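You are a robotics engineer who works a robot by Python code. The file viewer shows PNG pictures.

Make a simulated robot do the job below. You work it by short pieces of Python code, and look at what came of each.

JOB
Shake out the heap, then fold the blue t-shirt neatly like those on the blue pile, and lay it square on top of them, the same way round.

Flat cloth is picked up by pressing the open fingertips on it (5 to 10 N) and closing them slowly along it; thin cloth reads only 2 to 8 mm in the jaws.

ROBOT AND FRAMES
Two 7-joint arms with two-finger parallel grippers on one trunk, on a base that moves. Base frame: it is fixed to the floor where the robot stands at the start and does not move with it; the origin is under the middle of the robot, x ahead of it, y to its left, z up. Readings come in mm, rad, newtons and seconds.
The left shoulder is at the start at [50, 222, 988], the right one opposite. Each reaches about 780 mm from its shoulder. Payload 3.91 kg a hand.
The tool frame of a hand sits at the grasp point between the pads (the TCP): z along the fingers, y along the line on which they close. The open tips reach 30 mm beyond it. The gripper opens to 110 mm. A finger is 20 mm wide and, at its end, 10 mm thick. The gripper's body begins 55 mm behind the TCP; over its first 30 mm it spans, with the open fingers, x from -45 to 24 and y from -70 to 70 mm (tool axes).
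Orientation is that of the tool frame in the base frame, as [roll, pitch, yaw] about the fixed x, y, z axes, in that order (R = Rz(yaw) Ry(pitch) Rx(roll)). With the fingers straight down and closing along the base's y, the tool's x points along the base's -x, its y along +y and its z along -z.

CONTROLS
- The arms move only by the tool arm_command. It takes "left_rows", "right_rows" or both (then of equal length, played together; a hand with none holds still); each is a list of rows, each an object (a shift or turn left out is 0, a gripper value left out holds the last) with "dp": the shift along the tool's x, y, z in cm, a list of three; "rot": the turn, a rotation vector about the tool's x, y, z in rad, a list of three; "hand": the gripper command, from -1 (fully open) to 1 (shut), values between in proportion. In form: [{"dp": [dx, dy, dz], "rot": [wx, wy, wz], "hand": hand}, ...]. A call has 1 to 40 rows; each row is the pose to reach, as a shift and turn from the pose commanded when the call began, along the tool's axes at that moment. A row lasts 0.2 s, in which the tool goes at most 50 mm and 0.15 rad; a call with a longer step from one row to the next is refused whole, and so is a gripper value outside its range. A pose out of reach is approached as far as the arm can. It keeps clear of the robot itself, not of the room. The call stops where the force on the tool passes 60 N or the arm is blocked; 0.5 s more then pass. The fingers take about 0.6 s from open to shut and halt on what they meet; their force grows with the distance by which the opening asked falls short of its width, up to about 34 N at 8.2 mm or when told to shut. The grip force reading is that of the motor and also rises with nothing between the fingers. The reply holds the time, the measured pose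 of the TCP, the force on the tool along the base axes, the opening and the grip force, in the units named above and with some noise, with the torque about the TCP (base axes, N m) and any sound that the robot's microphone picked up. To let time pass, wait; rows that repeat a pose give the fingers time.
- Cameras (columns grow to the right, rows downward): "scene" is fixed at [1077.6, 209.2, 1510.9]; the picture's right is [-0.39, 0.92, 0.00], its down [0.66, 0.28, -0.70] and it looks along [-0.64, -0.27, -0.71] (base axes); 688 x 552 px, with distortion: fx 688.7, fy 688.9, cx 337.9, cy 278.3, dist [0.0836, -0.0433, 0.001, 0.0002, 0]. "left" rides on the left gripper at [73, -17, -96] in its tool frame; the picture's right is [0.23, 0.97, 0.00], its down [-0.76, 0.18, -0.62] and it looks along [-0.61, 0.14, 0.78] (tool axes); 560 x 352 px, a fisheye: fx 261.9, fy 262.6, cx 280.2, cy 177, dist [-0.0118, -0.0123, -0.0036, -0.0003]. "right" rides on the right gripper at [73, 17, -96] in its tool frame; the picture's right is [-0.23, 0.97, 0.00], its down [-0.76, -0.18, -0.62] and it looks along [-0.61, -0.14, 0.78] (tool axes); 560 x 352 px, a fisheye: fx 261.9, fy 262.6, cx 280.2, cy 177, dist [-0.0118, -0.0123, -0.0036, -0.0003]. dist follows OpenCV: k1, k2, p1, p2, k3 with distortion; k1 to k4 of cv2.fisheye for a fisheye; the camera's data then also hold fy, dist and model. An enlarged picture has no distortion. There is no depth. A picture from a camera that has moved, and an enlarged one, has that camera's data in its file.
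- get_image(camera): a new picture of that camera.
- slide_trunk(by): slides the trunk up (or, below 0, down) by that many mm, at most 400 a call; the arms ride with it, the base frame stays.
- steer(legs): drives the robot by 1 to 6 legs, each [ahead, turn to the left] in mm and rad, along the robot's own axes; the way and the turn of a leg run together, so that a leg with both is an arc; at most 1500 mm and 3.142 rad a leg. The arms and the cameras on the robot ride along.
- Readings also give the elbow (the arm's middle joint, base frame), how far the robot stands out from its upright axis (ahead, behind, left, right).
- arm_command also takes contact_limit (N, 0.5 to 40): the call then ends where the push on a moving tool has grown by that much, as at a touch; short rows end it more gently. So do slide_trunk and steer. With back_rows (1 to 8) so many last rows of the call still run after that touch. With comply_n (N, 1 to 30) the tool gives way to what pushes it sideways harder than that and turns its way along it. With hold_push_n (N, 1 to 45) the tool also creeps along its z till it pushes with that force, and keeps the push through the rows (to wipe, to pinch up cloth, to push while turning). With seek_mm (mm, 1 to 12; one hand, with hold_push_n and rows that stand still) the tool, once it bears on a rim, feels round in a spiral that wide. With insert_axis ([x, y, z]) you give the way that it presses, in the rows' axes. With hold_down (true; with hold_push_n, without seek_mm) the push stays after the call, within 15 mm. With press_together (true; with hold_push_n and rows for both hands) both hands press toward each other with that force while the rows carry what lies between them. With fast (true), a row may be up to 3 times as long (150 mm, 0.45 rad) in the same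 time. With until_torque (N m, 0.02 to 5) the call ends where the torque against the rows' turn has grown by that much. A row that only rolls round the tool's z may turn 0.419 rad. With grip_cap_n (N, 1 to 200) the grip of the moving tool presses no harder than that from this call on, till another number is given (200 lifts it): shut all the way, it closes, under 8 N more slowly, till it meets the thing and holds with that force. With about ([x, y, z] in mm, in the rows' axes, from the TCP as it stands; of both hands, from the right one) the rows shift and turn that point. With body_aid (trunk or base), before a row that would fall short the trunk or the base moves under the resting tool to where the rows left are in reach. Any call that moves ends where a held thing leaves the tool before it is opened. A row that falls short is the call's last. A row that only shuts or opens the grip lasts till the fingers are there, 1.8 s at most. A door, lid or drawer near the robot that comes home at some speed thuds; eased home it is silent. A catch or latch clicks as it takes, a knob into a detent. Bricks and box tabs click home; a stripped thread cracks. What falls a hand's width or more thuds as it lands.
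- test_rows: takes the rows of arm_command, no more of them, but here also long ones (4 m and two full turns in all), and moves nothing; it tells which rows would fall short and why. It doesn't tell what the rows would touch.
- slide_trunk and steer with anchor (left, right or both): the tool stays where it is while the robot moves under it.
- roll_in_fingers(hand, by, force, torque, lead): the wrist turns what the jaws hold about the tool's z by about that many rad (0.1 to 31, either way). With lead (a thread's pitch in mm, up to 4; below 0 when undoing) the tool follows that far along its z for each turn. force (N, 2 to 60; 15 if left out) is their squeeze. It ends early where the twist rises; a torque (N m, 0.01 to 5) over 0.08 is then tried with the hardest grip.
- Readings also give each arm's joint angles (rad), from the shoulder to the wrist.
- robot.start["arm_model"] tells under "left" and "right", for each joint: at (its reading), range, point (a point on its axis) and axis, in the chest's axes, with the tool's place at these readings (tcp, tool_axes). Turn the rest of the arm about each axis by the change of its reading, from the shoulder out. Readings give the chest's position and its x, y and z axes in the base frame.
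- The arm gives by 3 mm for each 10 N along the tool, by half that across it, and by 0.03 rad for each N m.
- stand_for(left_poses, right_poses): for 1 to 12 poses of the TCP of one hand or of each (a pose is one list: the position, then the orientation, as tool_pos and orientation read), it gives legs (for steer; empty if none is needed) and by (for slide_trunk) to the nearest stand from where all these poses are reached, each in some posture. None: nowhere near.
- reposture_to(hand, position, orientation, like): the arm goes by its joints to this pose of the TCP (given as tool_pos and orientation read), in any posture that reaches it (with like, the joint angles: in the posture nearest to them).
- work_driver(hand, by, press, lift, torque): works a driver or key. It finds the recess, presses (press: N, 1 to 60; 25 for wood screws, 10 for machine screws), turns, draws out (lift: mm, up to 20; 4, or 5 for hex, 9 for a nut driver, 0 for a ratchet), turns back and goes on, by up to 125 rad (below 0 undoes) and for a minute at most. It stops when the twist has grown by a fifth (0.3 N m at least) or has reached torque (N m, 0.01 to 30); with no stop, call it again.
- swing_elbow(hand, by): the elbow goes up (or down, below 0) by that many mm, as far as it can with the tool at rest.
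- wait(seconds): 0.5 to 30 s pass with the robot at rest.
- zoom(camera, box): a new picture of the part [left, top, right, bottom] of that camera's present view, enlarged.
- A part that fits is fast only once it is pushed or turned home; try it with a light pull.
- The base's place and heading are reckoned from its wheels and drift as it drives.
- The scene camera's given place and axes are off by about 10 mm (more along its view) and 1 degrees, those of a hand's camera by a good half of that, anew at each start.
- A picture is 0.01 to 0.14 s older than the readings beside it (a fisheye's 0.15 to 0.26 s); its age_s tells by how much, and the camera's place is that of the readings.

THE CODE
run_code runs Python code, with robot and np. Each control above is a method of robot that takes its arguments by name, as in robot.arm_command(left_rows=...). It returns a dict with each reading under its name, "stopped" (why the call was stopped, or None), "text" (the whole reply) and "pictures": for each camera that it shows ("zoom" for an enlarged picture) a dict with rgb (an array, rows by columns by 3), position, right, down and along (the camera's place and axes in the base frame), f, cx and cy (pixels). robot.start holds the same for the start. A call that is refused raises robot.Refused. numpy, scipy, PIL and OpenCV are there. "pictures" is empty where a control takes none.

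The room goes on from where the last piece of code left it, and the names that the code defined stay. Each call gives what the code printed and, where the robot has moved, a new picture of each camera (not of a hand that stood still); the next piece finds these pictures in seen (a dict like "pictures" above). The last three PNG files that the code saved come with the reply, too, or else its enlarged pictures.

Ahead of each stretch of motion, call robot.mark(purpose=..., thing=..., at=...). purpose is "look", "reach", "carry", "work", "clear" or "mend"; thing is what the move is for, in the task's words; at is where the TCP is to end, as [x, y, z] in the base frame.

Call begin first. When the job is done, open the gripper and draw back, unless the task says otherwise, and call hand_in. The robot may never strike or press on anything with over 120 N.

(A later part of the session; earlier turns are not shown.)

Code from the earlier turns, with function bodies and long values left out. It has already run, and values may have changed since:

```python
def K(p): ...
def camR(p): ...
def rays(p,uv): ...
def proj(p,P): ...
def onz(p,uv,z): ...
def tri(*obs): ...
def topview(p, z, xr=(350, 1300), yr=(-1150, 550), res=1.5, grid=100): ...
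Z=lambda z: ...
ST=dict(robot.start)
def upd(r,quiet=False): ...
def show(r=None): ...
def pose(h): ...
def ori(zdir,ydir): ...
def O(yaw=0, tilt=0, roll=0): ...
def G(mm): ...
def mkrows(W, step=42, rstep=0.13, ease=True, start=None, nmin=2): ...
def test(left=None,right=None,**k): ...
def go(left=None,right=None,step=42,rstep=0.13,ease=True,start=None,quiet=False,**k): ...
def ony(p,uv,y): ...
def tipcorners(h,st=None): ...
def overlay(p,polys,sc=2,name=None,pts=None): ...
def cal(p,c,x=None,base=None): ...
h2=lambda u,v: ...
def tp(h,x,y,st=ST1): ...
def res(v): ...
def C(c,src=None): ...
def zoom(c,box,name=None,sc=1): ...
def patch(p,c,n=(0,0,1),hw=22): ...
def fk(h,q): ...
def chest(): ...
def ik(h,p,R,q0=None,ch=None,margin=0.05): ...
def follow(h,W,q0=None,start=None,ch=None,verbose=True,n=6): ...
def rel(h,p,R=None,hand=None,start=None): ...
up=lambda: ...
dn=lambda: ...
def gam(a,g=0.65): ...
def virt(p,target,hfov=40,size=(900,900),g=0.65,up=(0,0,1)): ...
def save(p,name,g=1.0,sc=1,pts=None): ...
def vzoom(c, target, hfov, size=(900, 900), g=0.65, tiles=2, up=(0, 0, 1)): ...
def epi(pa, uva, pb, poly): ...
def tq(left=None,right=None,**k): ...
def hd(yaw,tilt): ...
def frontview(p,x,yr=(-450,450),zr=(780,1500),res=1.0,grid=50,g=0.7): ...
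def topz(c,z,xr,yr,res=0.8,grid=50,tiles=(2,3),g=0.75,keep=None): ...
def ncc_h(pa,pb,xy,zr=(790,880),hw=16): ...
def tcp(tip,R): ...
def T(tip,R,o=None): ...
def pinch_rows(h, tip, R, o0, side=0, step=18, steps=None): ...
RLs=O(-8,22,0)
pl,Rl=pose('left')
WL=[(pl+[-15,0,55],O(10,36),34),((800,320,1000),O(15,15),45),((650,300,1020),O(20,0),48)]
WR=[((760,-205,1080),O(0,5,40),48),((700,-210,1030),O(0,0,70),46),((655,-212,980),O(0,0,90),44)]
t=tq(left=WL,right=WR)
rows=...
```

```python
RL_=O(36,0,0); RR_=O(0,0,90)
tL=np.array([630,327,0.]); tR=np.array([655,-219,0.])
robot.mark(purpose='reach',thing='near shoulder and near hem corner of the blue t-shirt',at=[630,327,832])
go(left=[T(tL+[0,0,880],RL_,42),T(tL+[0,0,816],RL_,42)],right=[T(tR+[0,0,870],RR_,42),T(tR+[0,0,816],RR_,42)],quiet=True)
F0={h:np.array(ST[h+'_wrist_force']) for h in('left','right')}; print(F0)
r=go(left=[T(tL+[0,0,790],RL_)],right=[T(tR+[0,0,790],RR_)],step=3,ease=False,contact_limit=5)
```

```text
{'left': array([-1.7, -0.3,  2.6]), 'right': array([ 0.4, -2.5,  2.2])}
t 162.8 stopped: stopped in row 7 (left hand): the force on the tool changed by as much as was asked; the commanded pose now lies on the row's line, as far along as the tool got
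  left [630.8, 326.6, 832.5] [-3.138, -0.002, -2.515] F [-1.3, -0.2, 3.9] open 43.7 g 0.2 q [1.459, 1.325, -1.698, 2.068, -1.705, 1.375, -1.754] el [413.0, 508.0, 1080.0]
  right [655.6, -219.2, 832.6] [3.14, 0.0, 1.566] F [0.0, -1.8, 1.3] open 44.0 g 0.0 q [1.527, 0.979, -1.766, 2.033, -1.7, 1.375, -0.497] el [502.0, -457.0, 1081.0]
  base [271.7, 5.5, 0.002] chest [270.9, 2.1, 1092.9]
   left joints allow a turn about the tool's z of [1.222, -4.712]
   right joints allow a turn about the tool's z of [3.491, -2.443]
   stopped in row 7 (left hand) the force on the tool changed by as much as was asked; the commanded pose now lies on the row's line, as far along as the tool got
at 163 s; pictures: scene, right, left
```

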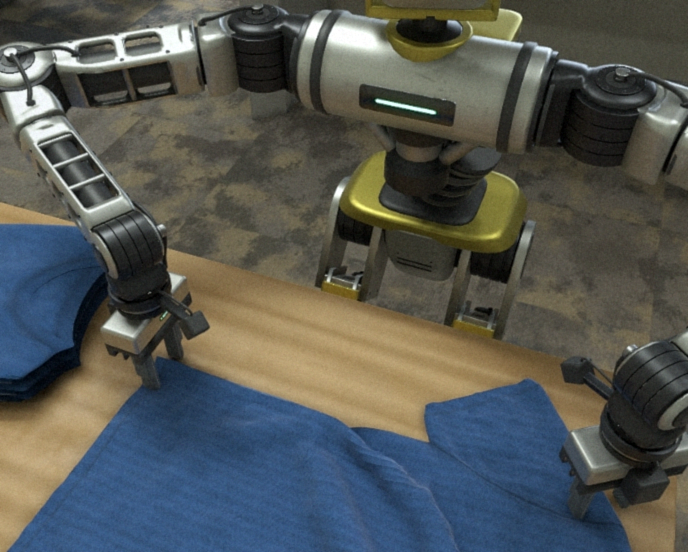

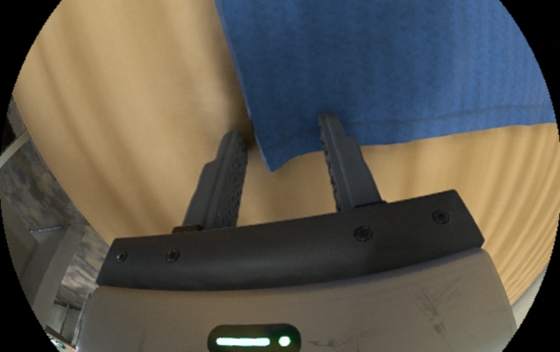

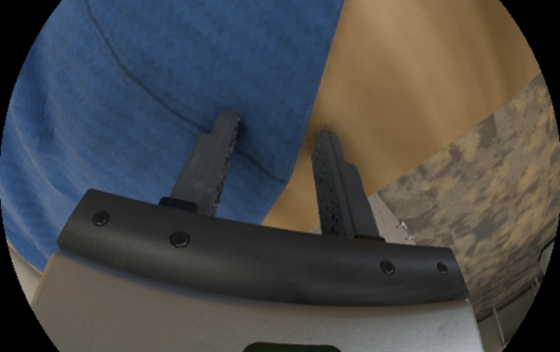

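```python
cl=[{'hand':G(o)} for o in (44,44,34,24,15)]+[{'hand':1}]
r=upd(robot.arm_command(left_rows=cl,right_rows=cl,hold_push_n=6))
save(zoom('left',[200,70,360,230]),'a.png',0.7); save(zoom('right',[200,70,360,230]),'b.png',0.7)
```

```text
t 169.5 stopped: None
  left [630.0, 327.2, 832.3] [-3.136, -0.002, -2.515] F [-2.6, 0.5, 7.8] open 5.5 g 3.6 q [1.456, 1.328, -1.695, 2.07, -1.709, 1.374, -1.756] el [412.0, 508.0, 1080.0]
  right [655.2, -218.6, 832.3] [3.138, 0.004, 1.566] F [-0.4, -1.6, 5.7] open 2.6 g 33.9 q [1.524, 0.976, -1.766, 2.035, -1.705, 1.377, -0.49] el [503.0, -456.0, 1081.0]
  base [271.7, 5.5, 0.002] chest [270.6, 2.0, 1093.1]
   left_mean force [-1.97, 0.15, 5.97]
   right_mean force [-0.13, -1.73, 5.81]
   left joints allow a turn about the tool's z of [1.222, -4.712]
   right joints allow a turn about the tool's z of [3.491, -2.443]
at 170 s; pictures: scene, right, left, a.png, b.png
```

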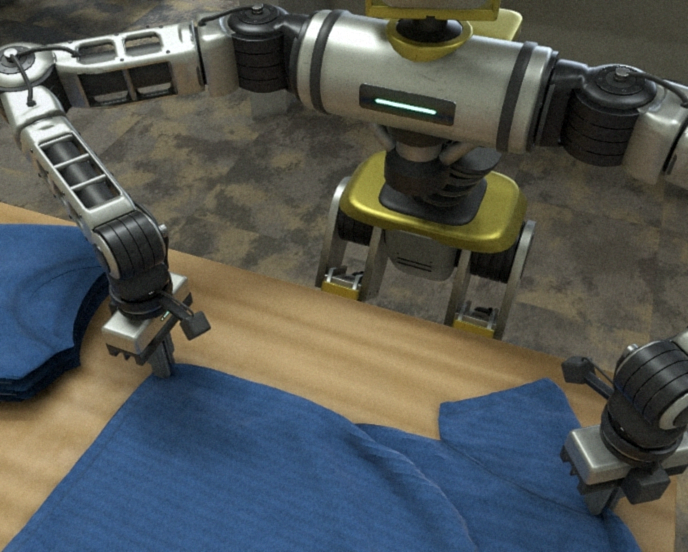

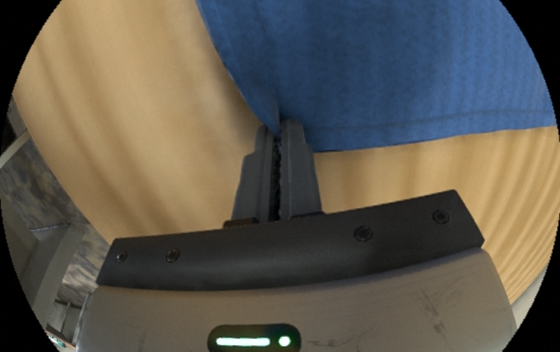

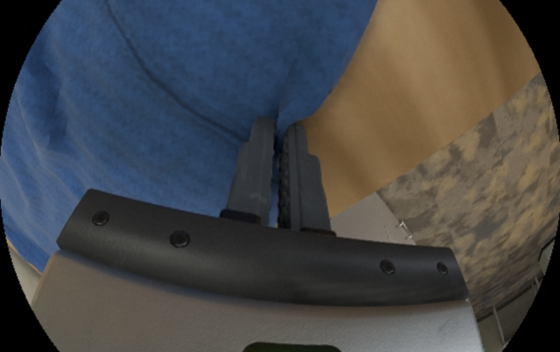

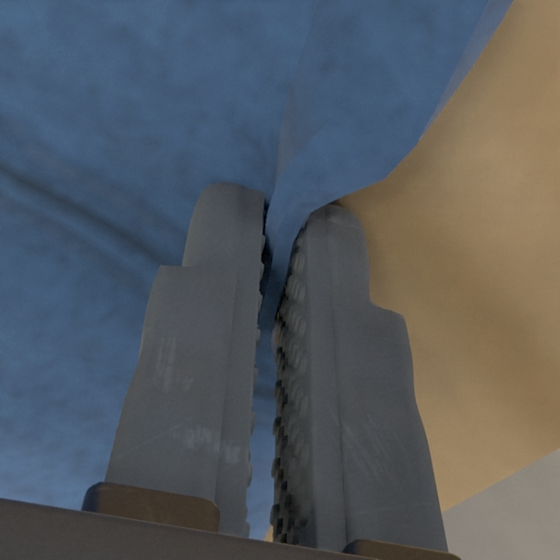

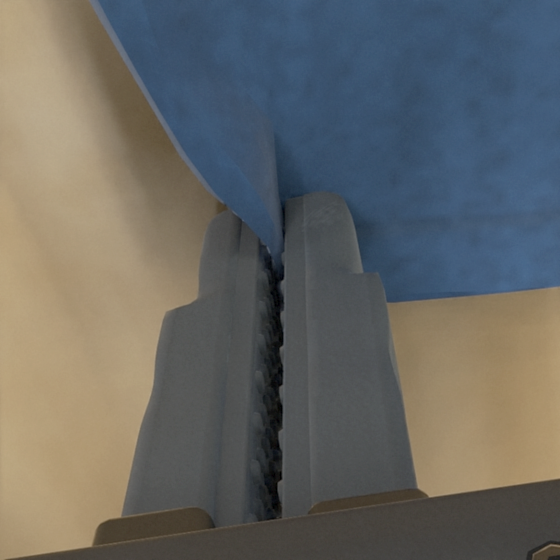

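```python
robot.mark(purpose='mend',thing='blue t-shirt: hang it by its near side',at=[950,305,1430])
r=go(left=[T([640,322,880],O(50,5,0))],right=[T([662,-222,868],O(0,5,90))],step=28)
```

```text
t 170.9 stopped: None
  left [638.1, 318.9, 909.0] [-3.142, 0.094, -2.265] F [-0.1, -1.1, 2.0] open 3.0 g 34.1 q [1.585, 1.306, -1.567, 2.142, -1.651, 1.597, -1.429] el [419.0, 506.0, 1094.0]
  right [659.6, -222.4, 895.9] [3.063, -0.003, 1.572] F [0.6, -1.2, -0.6] open 2.6 g 33.8 q [1.634, 1.033, -1.672, 2.108, -1.634, 1.473, -0.496] el [489.0, -466.0, 1102.0]
  base [271.7, 5.5, 0.002] chest [271.0, 2.1, 1093.0]
   left joints allow a turn about the tool's z of [1.571, -4.363]
   right joints allow a turn about the tool's z of [3.491, -2.443]
at 171 s; pictures: scene, right, left
```

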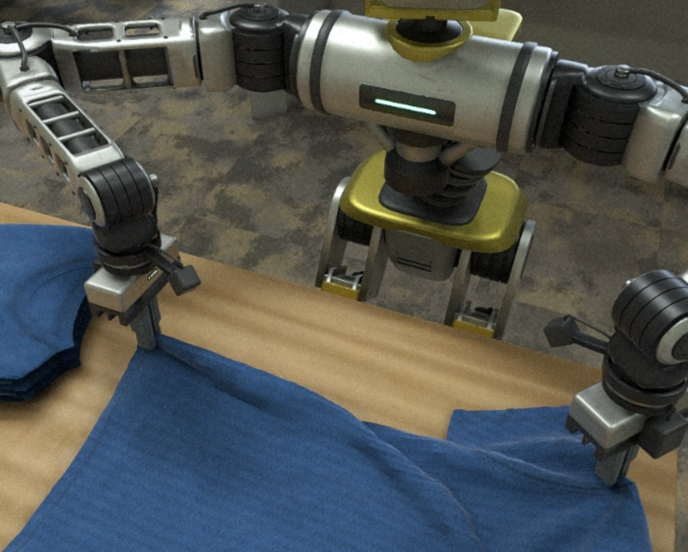

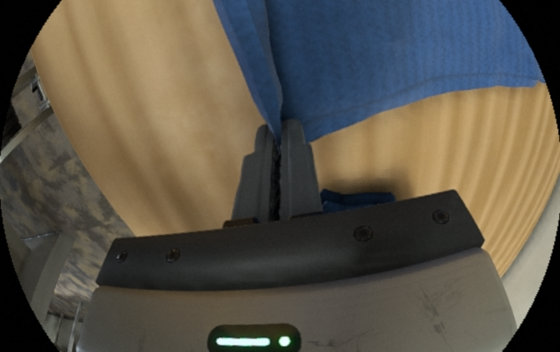

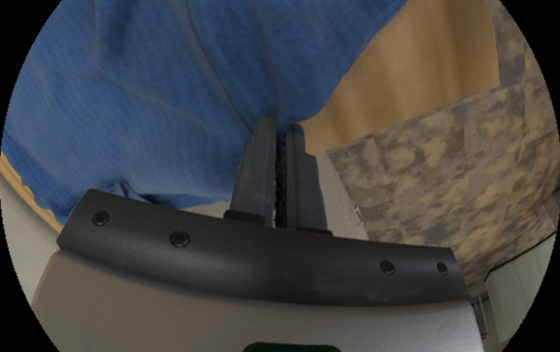

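```python
upd(robot.slide_trunk(by=140),True)
WL=[T([710,308,1200],O(0,22,-80)),T([770,302,1440],O(0,45,-90))]
WR=[T([715,-238,1185],O(0,22,90)),T([770,-248,1425],O(0,45,90))]
t=tq(left=WL,right=WR); print(t)
if 'OK' in t:
    go(left=WL,right=WR,quiet=True)
    pl,Rl=pose('left'); pr_,Rr_=pose('right')
    offs=[45,45,-30,-30,45,45,-30,-30,0,0]
    L=[rel('left',pl+[0,0,b]) for b in offs]; Rr=[rel('right',pr_+[0,0,b]) for b in offs]
    t=robot.test_rows(left_rows=L,right_rows=Rr)['text']; print(t)
    if 'every' in t:
        robot.mark(purpose='work',thing='blue t-shirt: shake it out',at=pl.tolist())
        upd(robot.arm_command(left_rows=L,right_rows=Rr,fast=True))
        upd(robot.wait(seconds=1.0),True)
        sc=cal(robot.get_image(camera='scene')['pictures']['scene'],'scene'); frontview(sc,770).save('a.png')
        save(virt(zoom('left',[0,0,560,352]),(770,300,1150),110,(700,700),0.7,up=(1,0,0)),'b.png')
```

```text
12 OK
every row is in reach
t 178.7 stopped: None
  left [750.3, 300.6, 1460.9] [-2.358, 0.002, -1.574] F [-1.8, -0.7, 0.9] open 3.0 g 33.8 q [2.232, 0.826, -1.215, 1.405, -1.7, 1.817, -1.025] el [488.0, 430.0, 1371.0]
  right [746.7, -247.5, 1447.5] [2.353, 0.0, 1.574] F [-2.2, -1.2, -0.1] open 2.6 g 34.0 q [2.278, 0.785, -1.321, 1.506, -1.639, 1.754, -0.866] el [488.0, -417.0, 1383.0]
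  base [271.7, 5.5, 0.002] chest [271.1, 2.1, 1233.6]
   left joints allow a turn about the tool's z of [1.92, -4.014]
   right joints allow a turn about the tool's z of [3.84, -2.094]
at 180 s; pictures: scene, right, left, a.png, b.png
```

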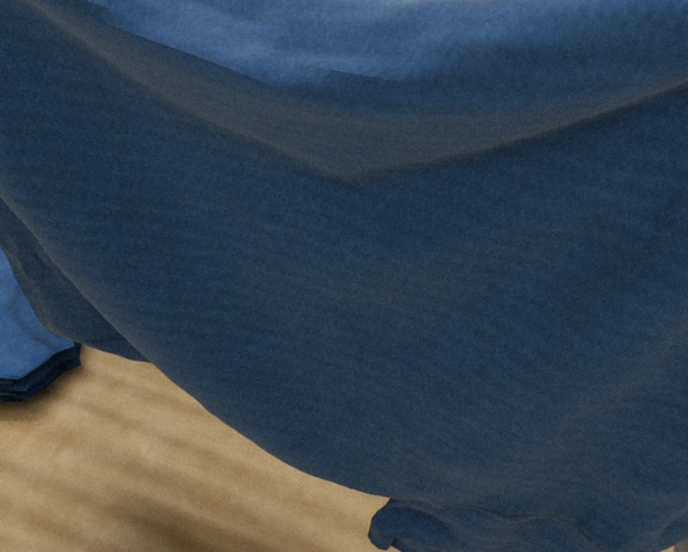

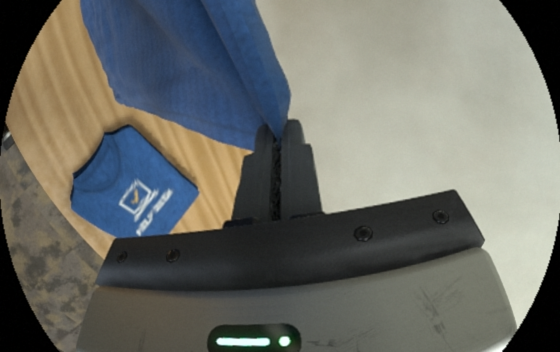

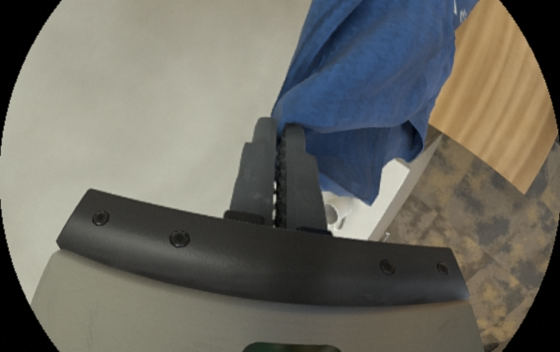

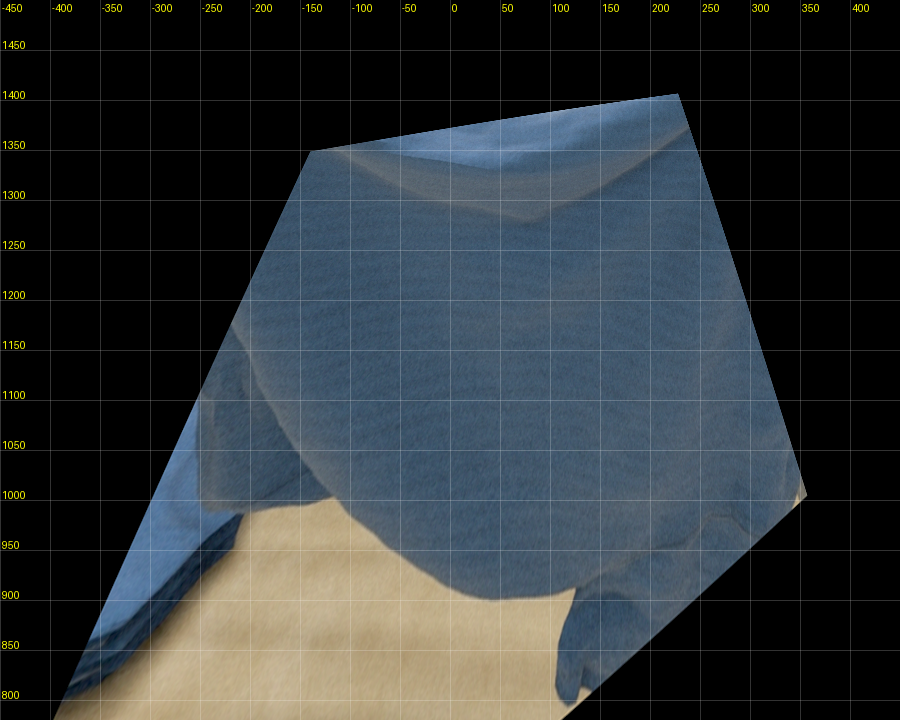

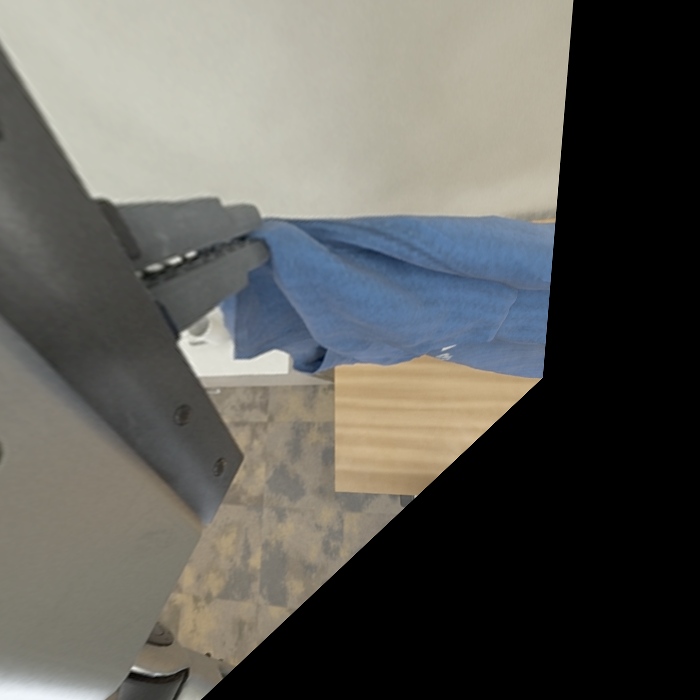

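```python
robot.mark(purpose='work',thing='blue t-shirt: spread it between the hands',at=[750,315,1461])
r=go(left=[(pl+[0,14,0],None)],right=[(pr_+[0,-20,0],None)],step=5,ease=False,contact_limit=5)
sc=cal(robot.get_image(camera='scene')['pictures']['scene'],'scene'); frontview(sc,770).save('a.png')
save(virt(zoom('left',[0,0,560,352]),(770,300,1150),110,(700,700),0.7,up=(1,0,0)),'b.png')
```

```text
t 181.8 stopped: None
  left [750.7, 315.6, 1461.4] [-2.358, 0.0, -1.576] F [-1.4, -1.2, 3.0] open 3.0 g 33.9 q [2.231, 0.848, -1.211, 1.386, -1.702, 1.815, -1.066] el [484.0, 435.0, 1369.0]
  right [746.9, -267.7, 1448.1] [2.353, 0.0, 1.576] F [-1.9, 0.1, -0.7] open 2.6 g 34.3 q [2.274, 0.822, -1.316, 1.494, -1.641, 1.756, -0.918] el [482.0, -425.0, 1378.0]
  base [271.7, 5.5, 0.002] chest [271.1, 2.0, 1233.6]
   left joints allow a turn about the tool's z of [1.92, -4.014]
   right joints allow a turn about the tool's z of [3.84, -2.094]
at 182 s; pictures: scene, right, left, a.png, b.png
```

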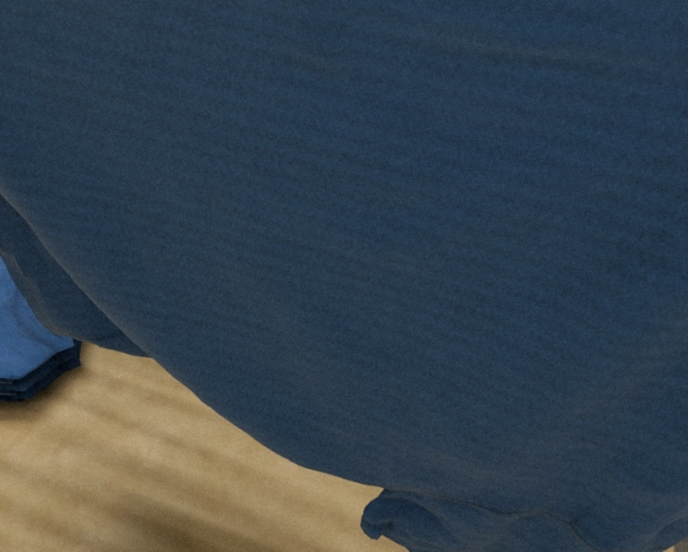

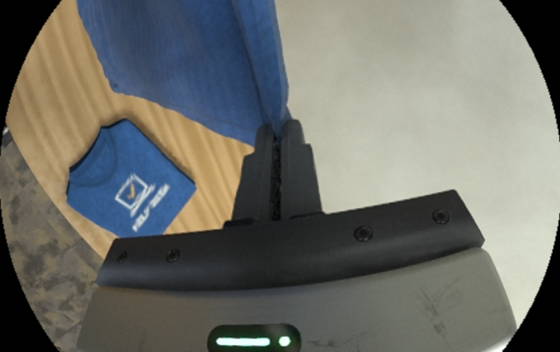

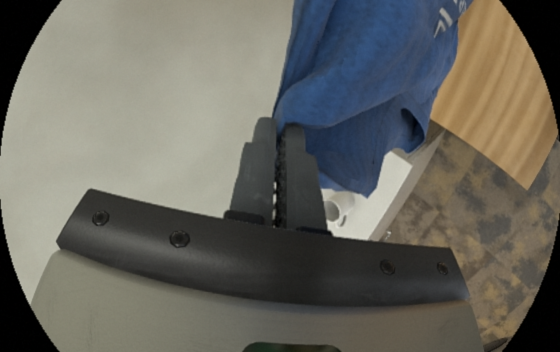

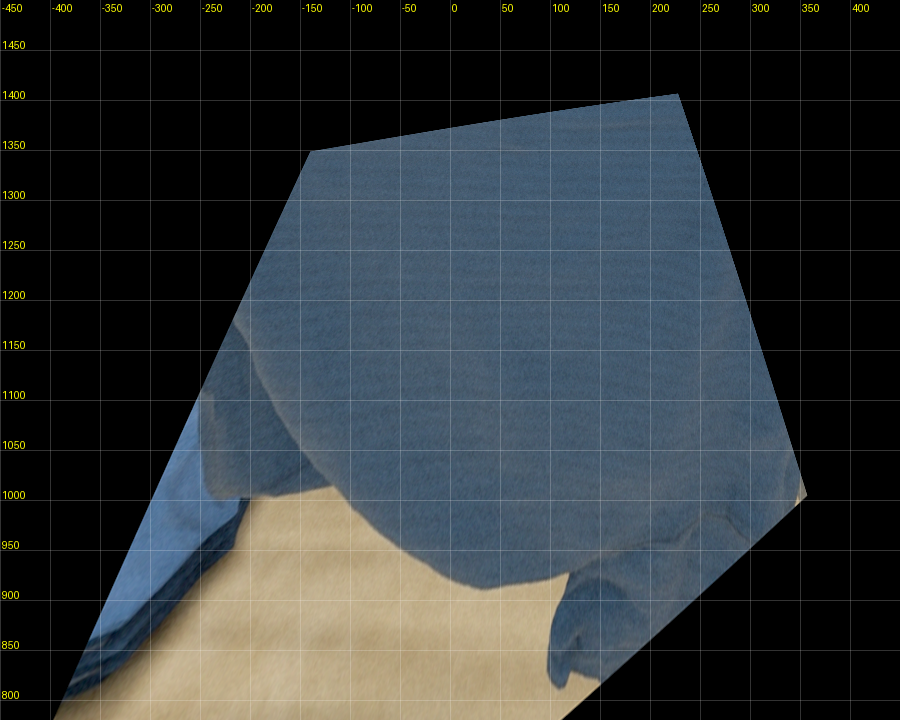

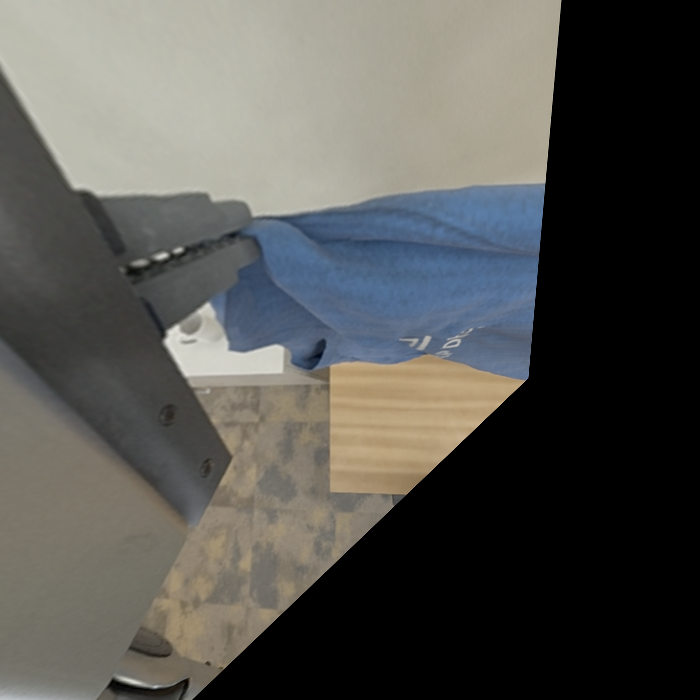

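```python
yl,yr=308,-275
path=[(1040,1420,72),(1020,1365,66),(808,1250,35),(609,1100,5),(500,1000,-18)]
fold=[(458,942,-25),(470,908,-27),(525,868,-28),(577,826,-28)]
def both(path,dz=-12,dx=0): 
    return [T([x,yl,z],O(0,t,-90)) for x,z,t in path],[T([x+dx,yr,z+dz],O(0,t,90)) for x,z,t in path]
WL,WR=both(path+fold); print(tq(left=WL,right=WR)); follow('left',WL); follow('right',WR)
```

```text
30 OK
    [ 1.95  0.4  -1.25  0.53 -1.96  0.86 -1.42] 0.0 el [ 581.  322. 1344.] wr [ 831.  308. 1488.]
    [ 1.88  0.56 -1.3   0.84 -2.    0.96 -1.25] 0.0 el [ 571.  364. 1318.] wr [ 819.  308. 1454.]
    [ 1.89  1.02 -1.32  1.69 -1.73  1.58 -0.92] 0.0 el [ 485.  467. 1292.] wr [ 682.  308. 1430.]
    [ 1.74  1.37 -1.42  2.23 -1.41  1.74 -0.7 ] 0.0 el [ 398.  512. 1250.] wr [ 590.  308. 1319.]
    [ 1.52  1.47 -1.62  2.36 -1.4   1.7  -0.68] 0.0 el [ 371.  518. 1230.] wr [ 568.  308. 1209.]
    [ 1.37  1.47 -1.76  2.36 -1.52  1.59 -0.69] 0.0 el [ 369.  518. 1220.] wr [ 551.  308. 1141.]
    [ 1.31  1.38 -1.81  2.24 -1.56  1.52 -0.71] 0.0 el [ 395.  512. 1209.] wr [ 570.  308. 1104.]
    [ 1.27  1.18 -1.82  1.95 -1.53  1.47 -0.81] 0.0 el [ 446.  492. 1190.] wr [ 628.  308. 1062.]
    [ 1.21  1.   -1.81  1.66 -1.51  1.43 -0.93] 0.0 el [ 486.  464. 1167.] wr [ 680.  308. 1020.]
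    [ 1.95  0.41 -1.38  0.66 -1.96  0.84 -1.26] 0.0 el [ 579. -322. 1342.] wr [ 831. -275. 1476.]
    [ 1.9   0.55 -1.42  0.92 -1.99  0.93 -1.11] 0.0 el [ 570. -358. 1323.] wr [ 819. -275. 1442.]
    [ 1.95  0.98 -1.45  1.74 -1.71  1.52 -0.82] 0.0 el [ 489. -457. 1304.] wr [ 682. -275. 1418.]
    [ 1.82  1.3  -1.55  2.27 -1.42  1.68 -0.59] 0.0 el [ 417. -501. 1259.] wr [ 590. -275. 1307.]
    [ 1.6   1.36 -1.75  2.38 -1.42  1.62 -0.56] 0.0 el [ 401. -508. 1232.] wr [ 568. -275. 1197.]
    [ 1.44  1.35 -1.89  2.37 -1.54  1.51 -0.57] 0.0 el [ 402. -507. 1217.] wr [ 551. -275. 1129.]
    [ 1.37  1.26 -1.92  2.24 -1.56  1.45 -0.61] 0.0 el [ 426. -498. 1205.] wr [ 570. -275. 1092.]
    [ 1.32  1.08 -1.92  1.95 -1.52  1.4  -0.73] 0.0 el [ 471. -474. 1188.] wr [ 628. -275. 1050.]
    [ 1.25  0.91 -1.91  1.65 -1.48  1.36 -0.86] 0.0 el [ 506. -444. 1166.] wr [ 680. -275. 1008.]
at 182 s; pictures: scene
```

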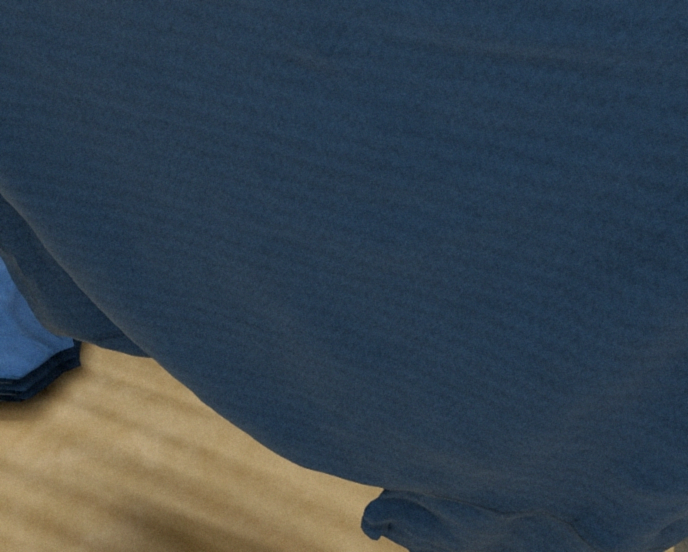

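```python
WL,WR=both([(900,1440,58),(1040,1420,72),(1020,1365,66),(808,1250,35),(609,1100,5)])
robot.mark(purpose='carry',thing='blue t-shirt: lay it face down on the table',at=[500,308,1030])
go(left=WL,right=WR,step=44,rstep=0.14)
sc=cal(robot.get_image(camera='scene')['pictures']['scene'],'scene'); topview(sc,803,xr=(380,1000),yr=(-400,450),res=0.9,grid=50).save('a.png')
topz('left',803,(560,1200),(-50,480),0.8,tiles=(2,2)).save('b.png')
topz('right',803,(560,1200),(-400,0),0.8,tiles=(2,2)).save('c.png')
```

```text
t 187.3 stopped: None
  left [606.4, 307.8, 1130.7] [-3.054, 0.004, -1.569] F [-1.2, -1.2, 0.5] open 3.0 g 34.0 q [1.684, 1.37, -1.356, 2.231, -1.421, 1.759, -0.693] el [399.0, 512.0, 1247.0]
  right [606.7, -274.8, 1117.7] [3.047, 0.002, 1.566] F [1.2, 1.2, 0.1] open 2.6 g 33.8 q [1.778, 1.295, -1.506, 2.272, -1.436, 1.684, -0.581] el [418.0, -501.0, 1256.0]
  base [271.7, 5.5, 0.002] chest [271.0, 2.1, 1233.8]
   left joints allow a turn about the tool's z of [2.269, -3.665]
   right joints allow a turn about the tool's z of [3.491, -2.269]
at 189 s; pictures: scene, right, left, a.png, b.png, c.png
```

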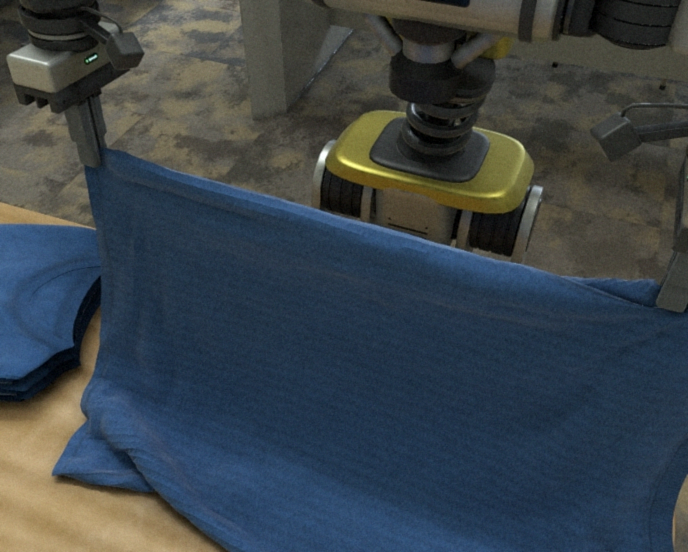

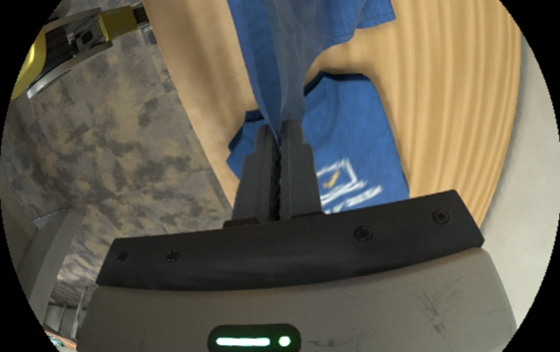

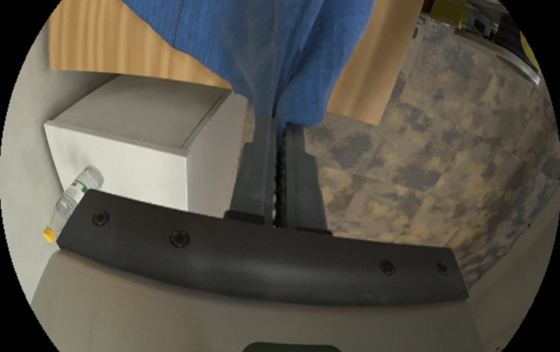

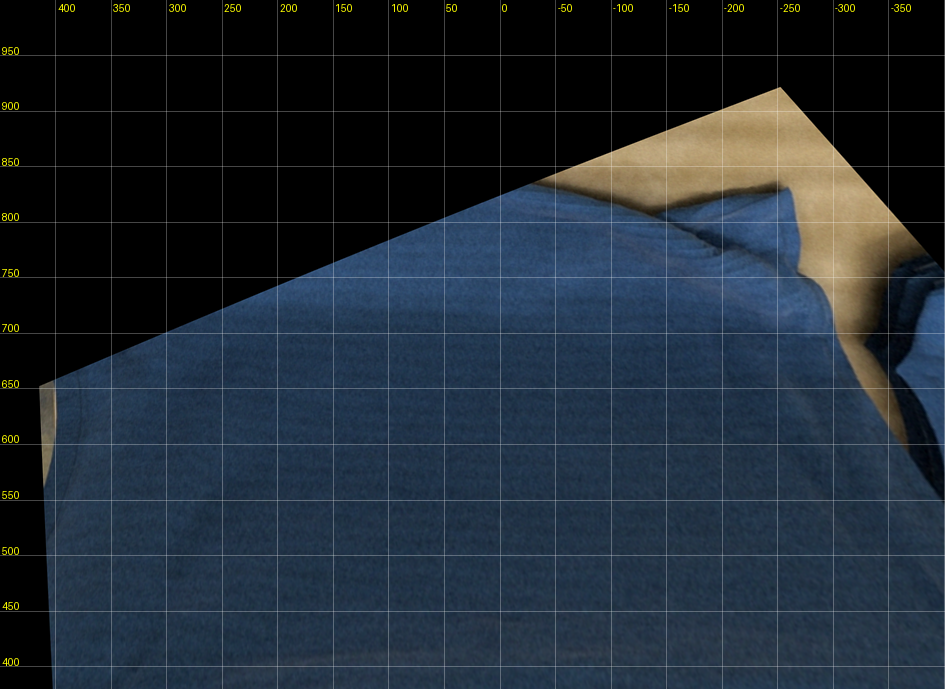

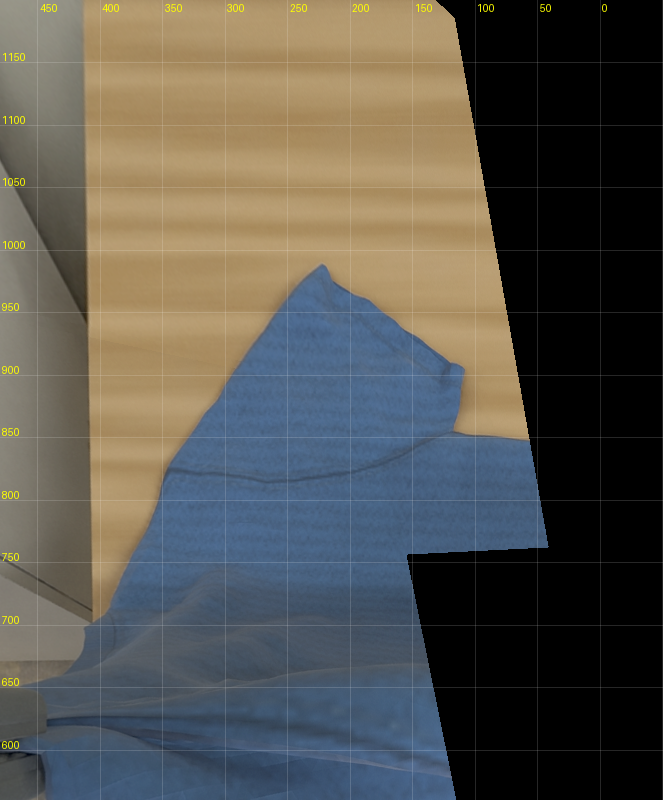

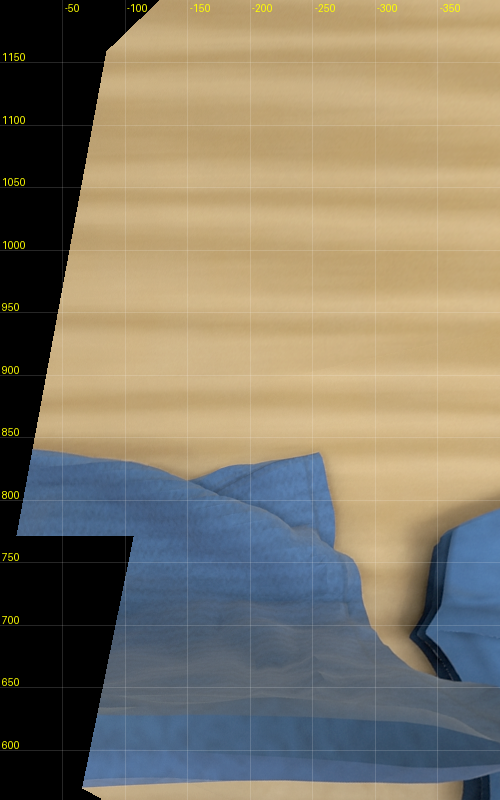

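```python
WL,WR=both([(520,1000,-15),(462,942,-25),(470,905,-27),(518,866,-30)],dz=-16)
WL+=[T([561,yl,824],O(0,-32,-90))]; WR[-1]=T([508,yr,856],O(0,-30,90)); WR+=[T([543,yr,824],O(0,-32,90))]
t=tq(left=WL,right=WR); print(t)
if 'OK' in t:
    robot.mark(purpose='work',thing='blue t-shirt: fold the near side in',at=WL[-1][0].tolist())
    go(left=WL,right=WR,step=28)
    sc=cal(robot.get_image(camera='scene')['pictures']['scene'],'scene'); topview(sc,808,xr=(380,1000),yr=(-400,450),res=0.8,grid=50).save('a.png')
```

```text
10 OK
t 192.3 stopped: None
  left [576.0, 307.4, 849.3] [2.583, -0.005, -1.564] F [-1.0, 0.1, 1.9] open 3.0 g 34.4 q [1.19, 0.995, -1.817, 1.644, -1.475, 1.463, -0.934] el [486.0, 463.0, 1163.0]
  right [557.4, -274.6, 849.6] [-2.581, -0.004, 1.571] F [0.9, -0.9, 1.9] open 2.6 g 33.5 q [1.241, 0.962, -1.906, 1.74, -1.463, 1.405, -0.826] el [494.0, -454.0, 1167.0]
  base [271.6, 5.5, 0.002] chest [270.9, 2.0, 1233.3]
   left joints allow a turn about the tool's z of [1.92, -3.84]
   right joints allow a turn about the tool's z of [3.84, -2.094]
at 192 s; pictures: scene, right, left, a.png
```

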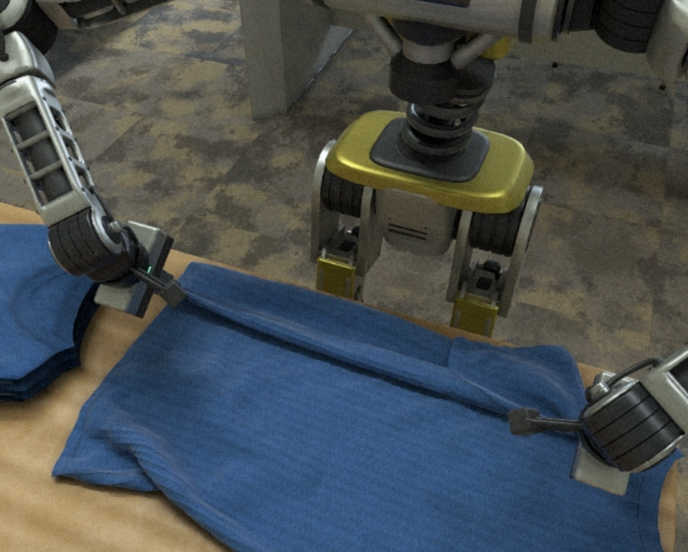

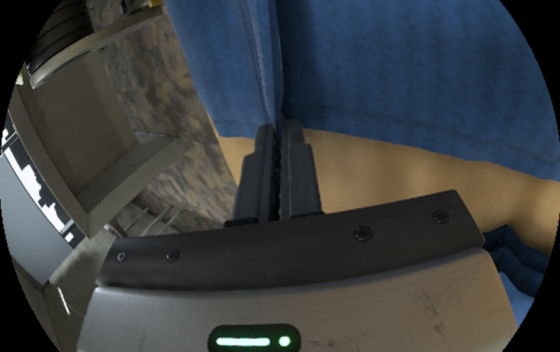

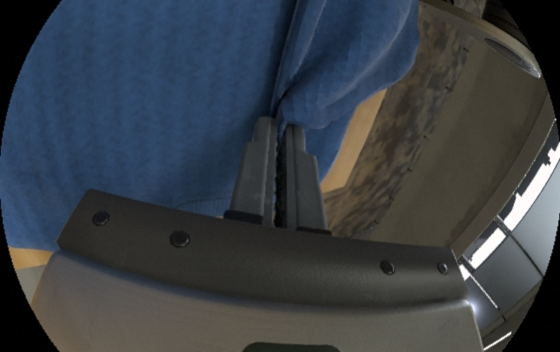

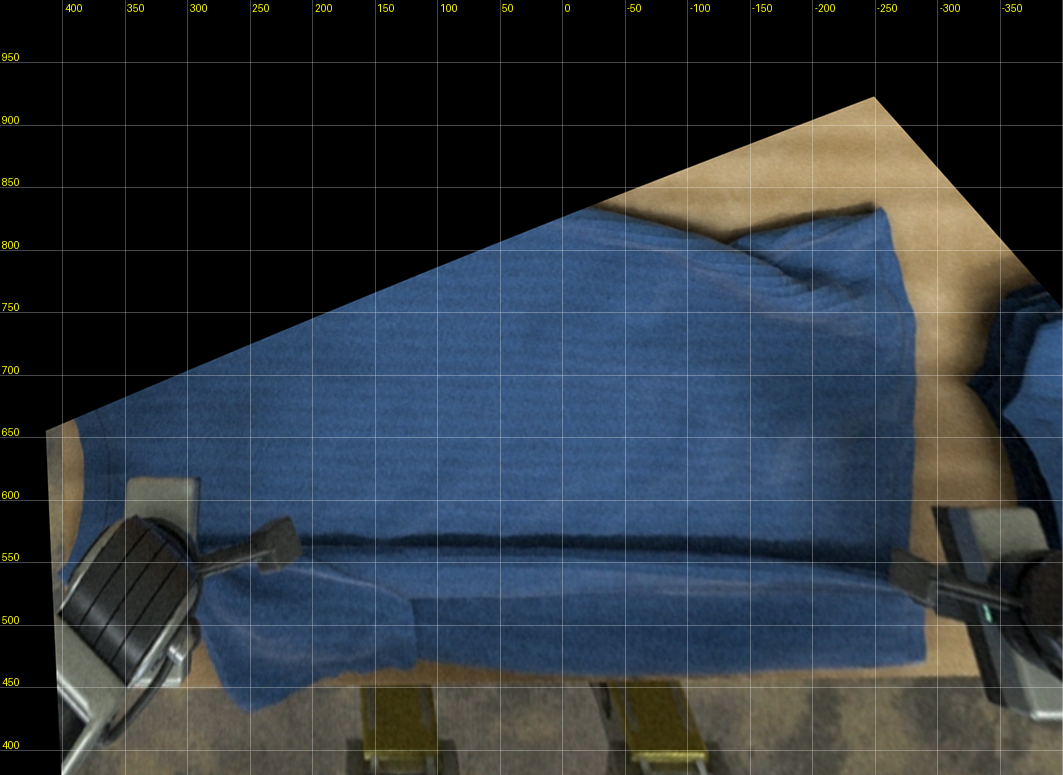

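```python
topz('right',809,(430,700),(-340,-120),0.4,tiles=(1,1)).save('a.png')
topz('left',809,(430,700),(200,440),0.4,tiles=(1,1)).save('b.png')
```

```text
at 192 s; pictures: a.png, b.png
```

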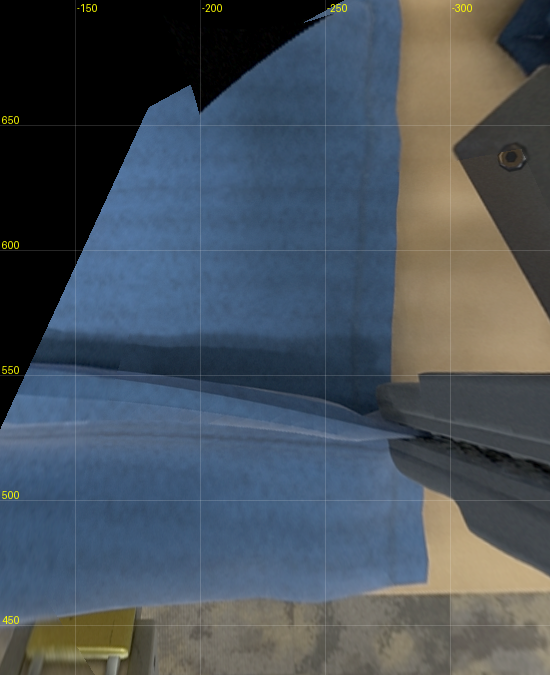

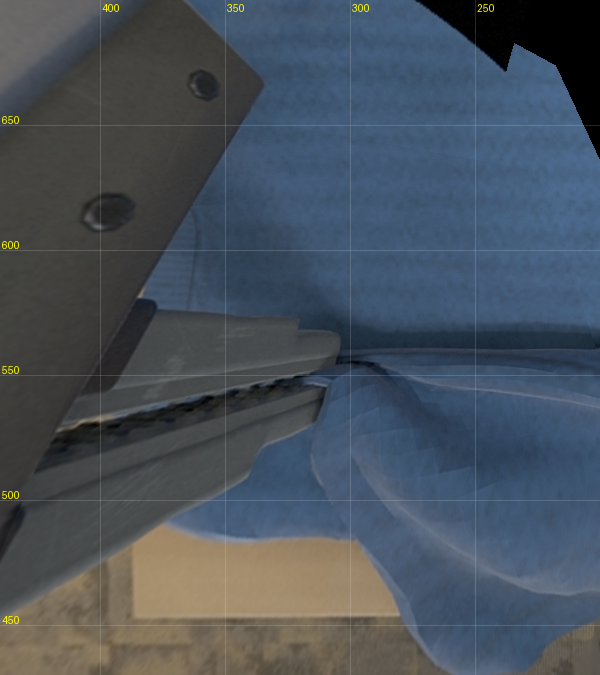

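```python
go(left=[T([567,yl-1,823],O(0,-32,-90))],right=[T([559,yr+7,823],O(0,-32,90))],step=10,quiet=True)
pl,Rl=pose('left'); pr_,Rr_=pose('right')
WL=[(pl+[28,0,48],O(0,-30,-90),26),((560,280,960),O(0,-22,-90),44),((500,245,950),O(0,-15,-90),46)]
WR=[(pr_+[28,0,48],O(0,-30,90),26),((700,-245,960),O(0,-10,90),44),((800,-225,950),O(0,5,90),46)]
t=tq(left=WL,right=WR); print(t)
if 'OK' in t:
    robot.mark(purpose='reach',thing='near cuff and far hem corner of the blue t-shirt',at=[465,240,850])
    rows=mkrows({'left':WL,'right':WR},step=36)
    for k in rows: rows[k]=[{'hand':G(26)}]+[dict(x,hand=min(x['hand'],G(26))) for x in rows[k]]
    upd(robot.arm_command(**rows))
    sc=cal(robot.get_image(camera='scene')['pictures']['scene'],'scene'); topview(sc,808,xr=(380,1000),yr=(-400,450),res=0.8,grid=50).save('a.png')
    vs=vzoom('left',(480,240,820),60,(800,800),tiles=2,g=0.7,up=(1,0,0)); save(vs,'b.png')
    vr=vzoom('right',(800,-220,810),60,(800,800),tiles=2,g=0.7,up=(1,0,0)); save(vr,'c.png')
```

```text
8 OK
t 196.2 stopped: None
  left [499.5, 244.8, 949.6] [2.875, -0.002, -1.576] F [-0.1, 0.7, -0.4] open 44.0 g 0.1 q [1.346, 1.239, -1.778, 2.398, -1.686, 1.447, -0.412] el [433.0, 499.0, 1204.0]
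  right [800.7, -223.4, 949.2] [3.06, 0.002, 1.571] F [-3.1, -2.4, 1.8] open 44.4 g 0.0 q [1.468, 0.684, -1.73, 1.398, -1.67, 1.278, -0.833] el [562.0, -393.0, 1206.0]
  base [271.7, 5.5, 0.002] chest [270.9, 2.2, 1233.7]
   left joints allow a turn about the tool's z of [2.443, -3.316]
   right joints allow a turn about the tool's z of [3.84, -2.094]
at 196 s; pictures: scene, right, left, a.png, b.png, c.png
```

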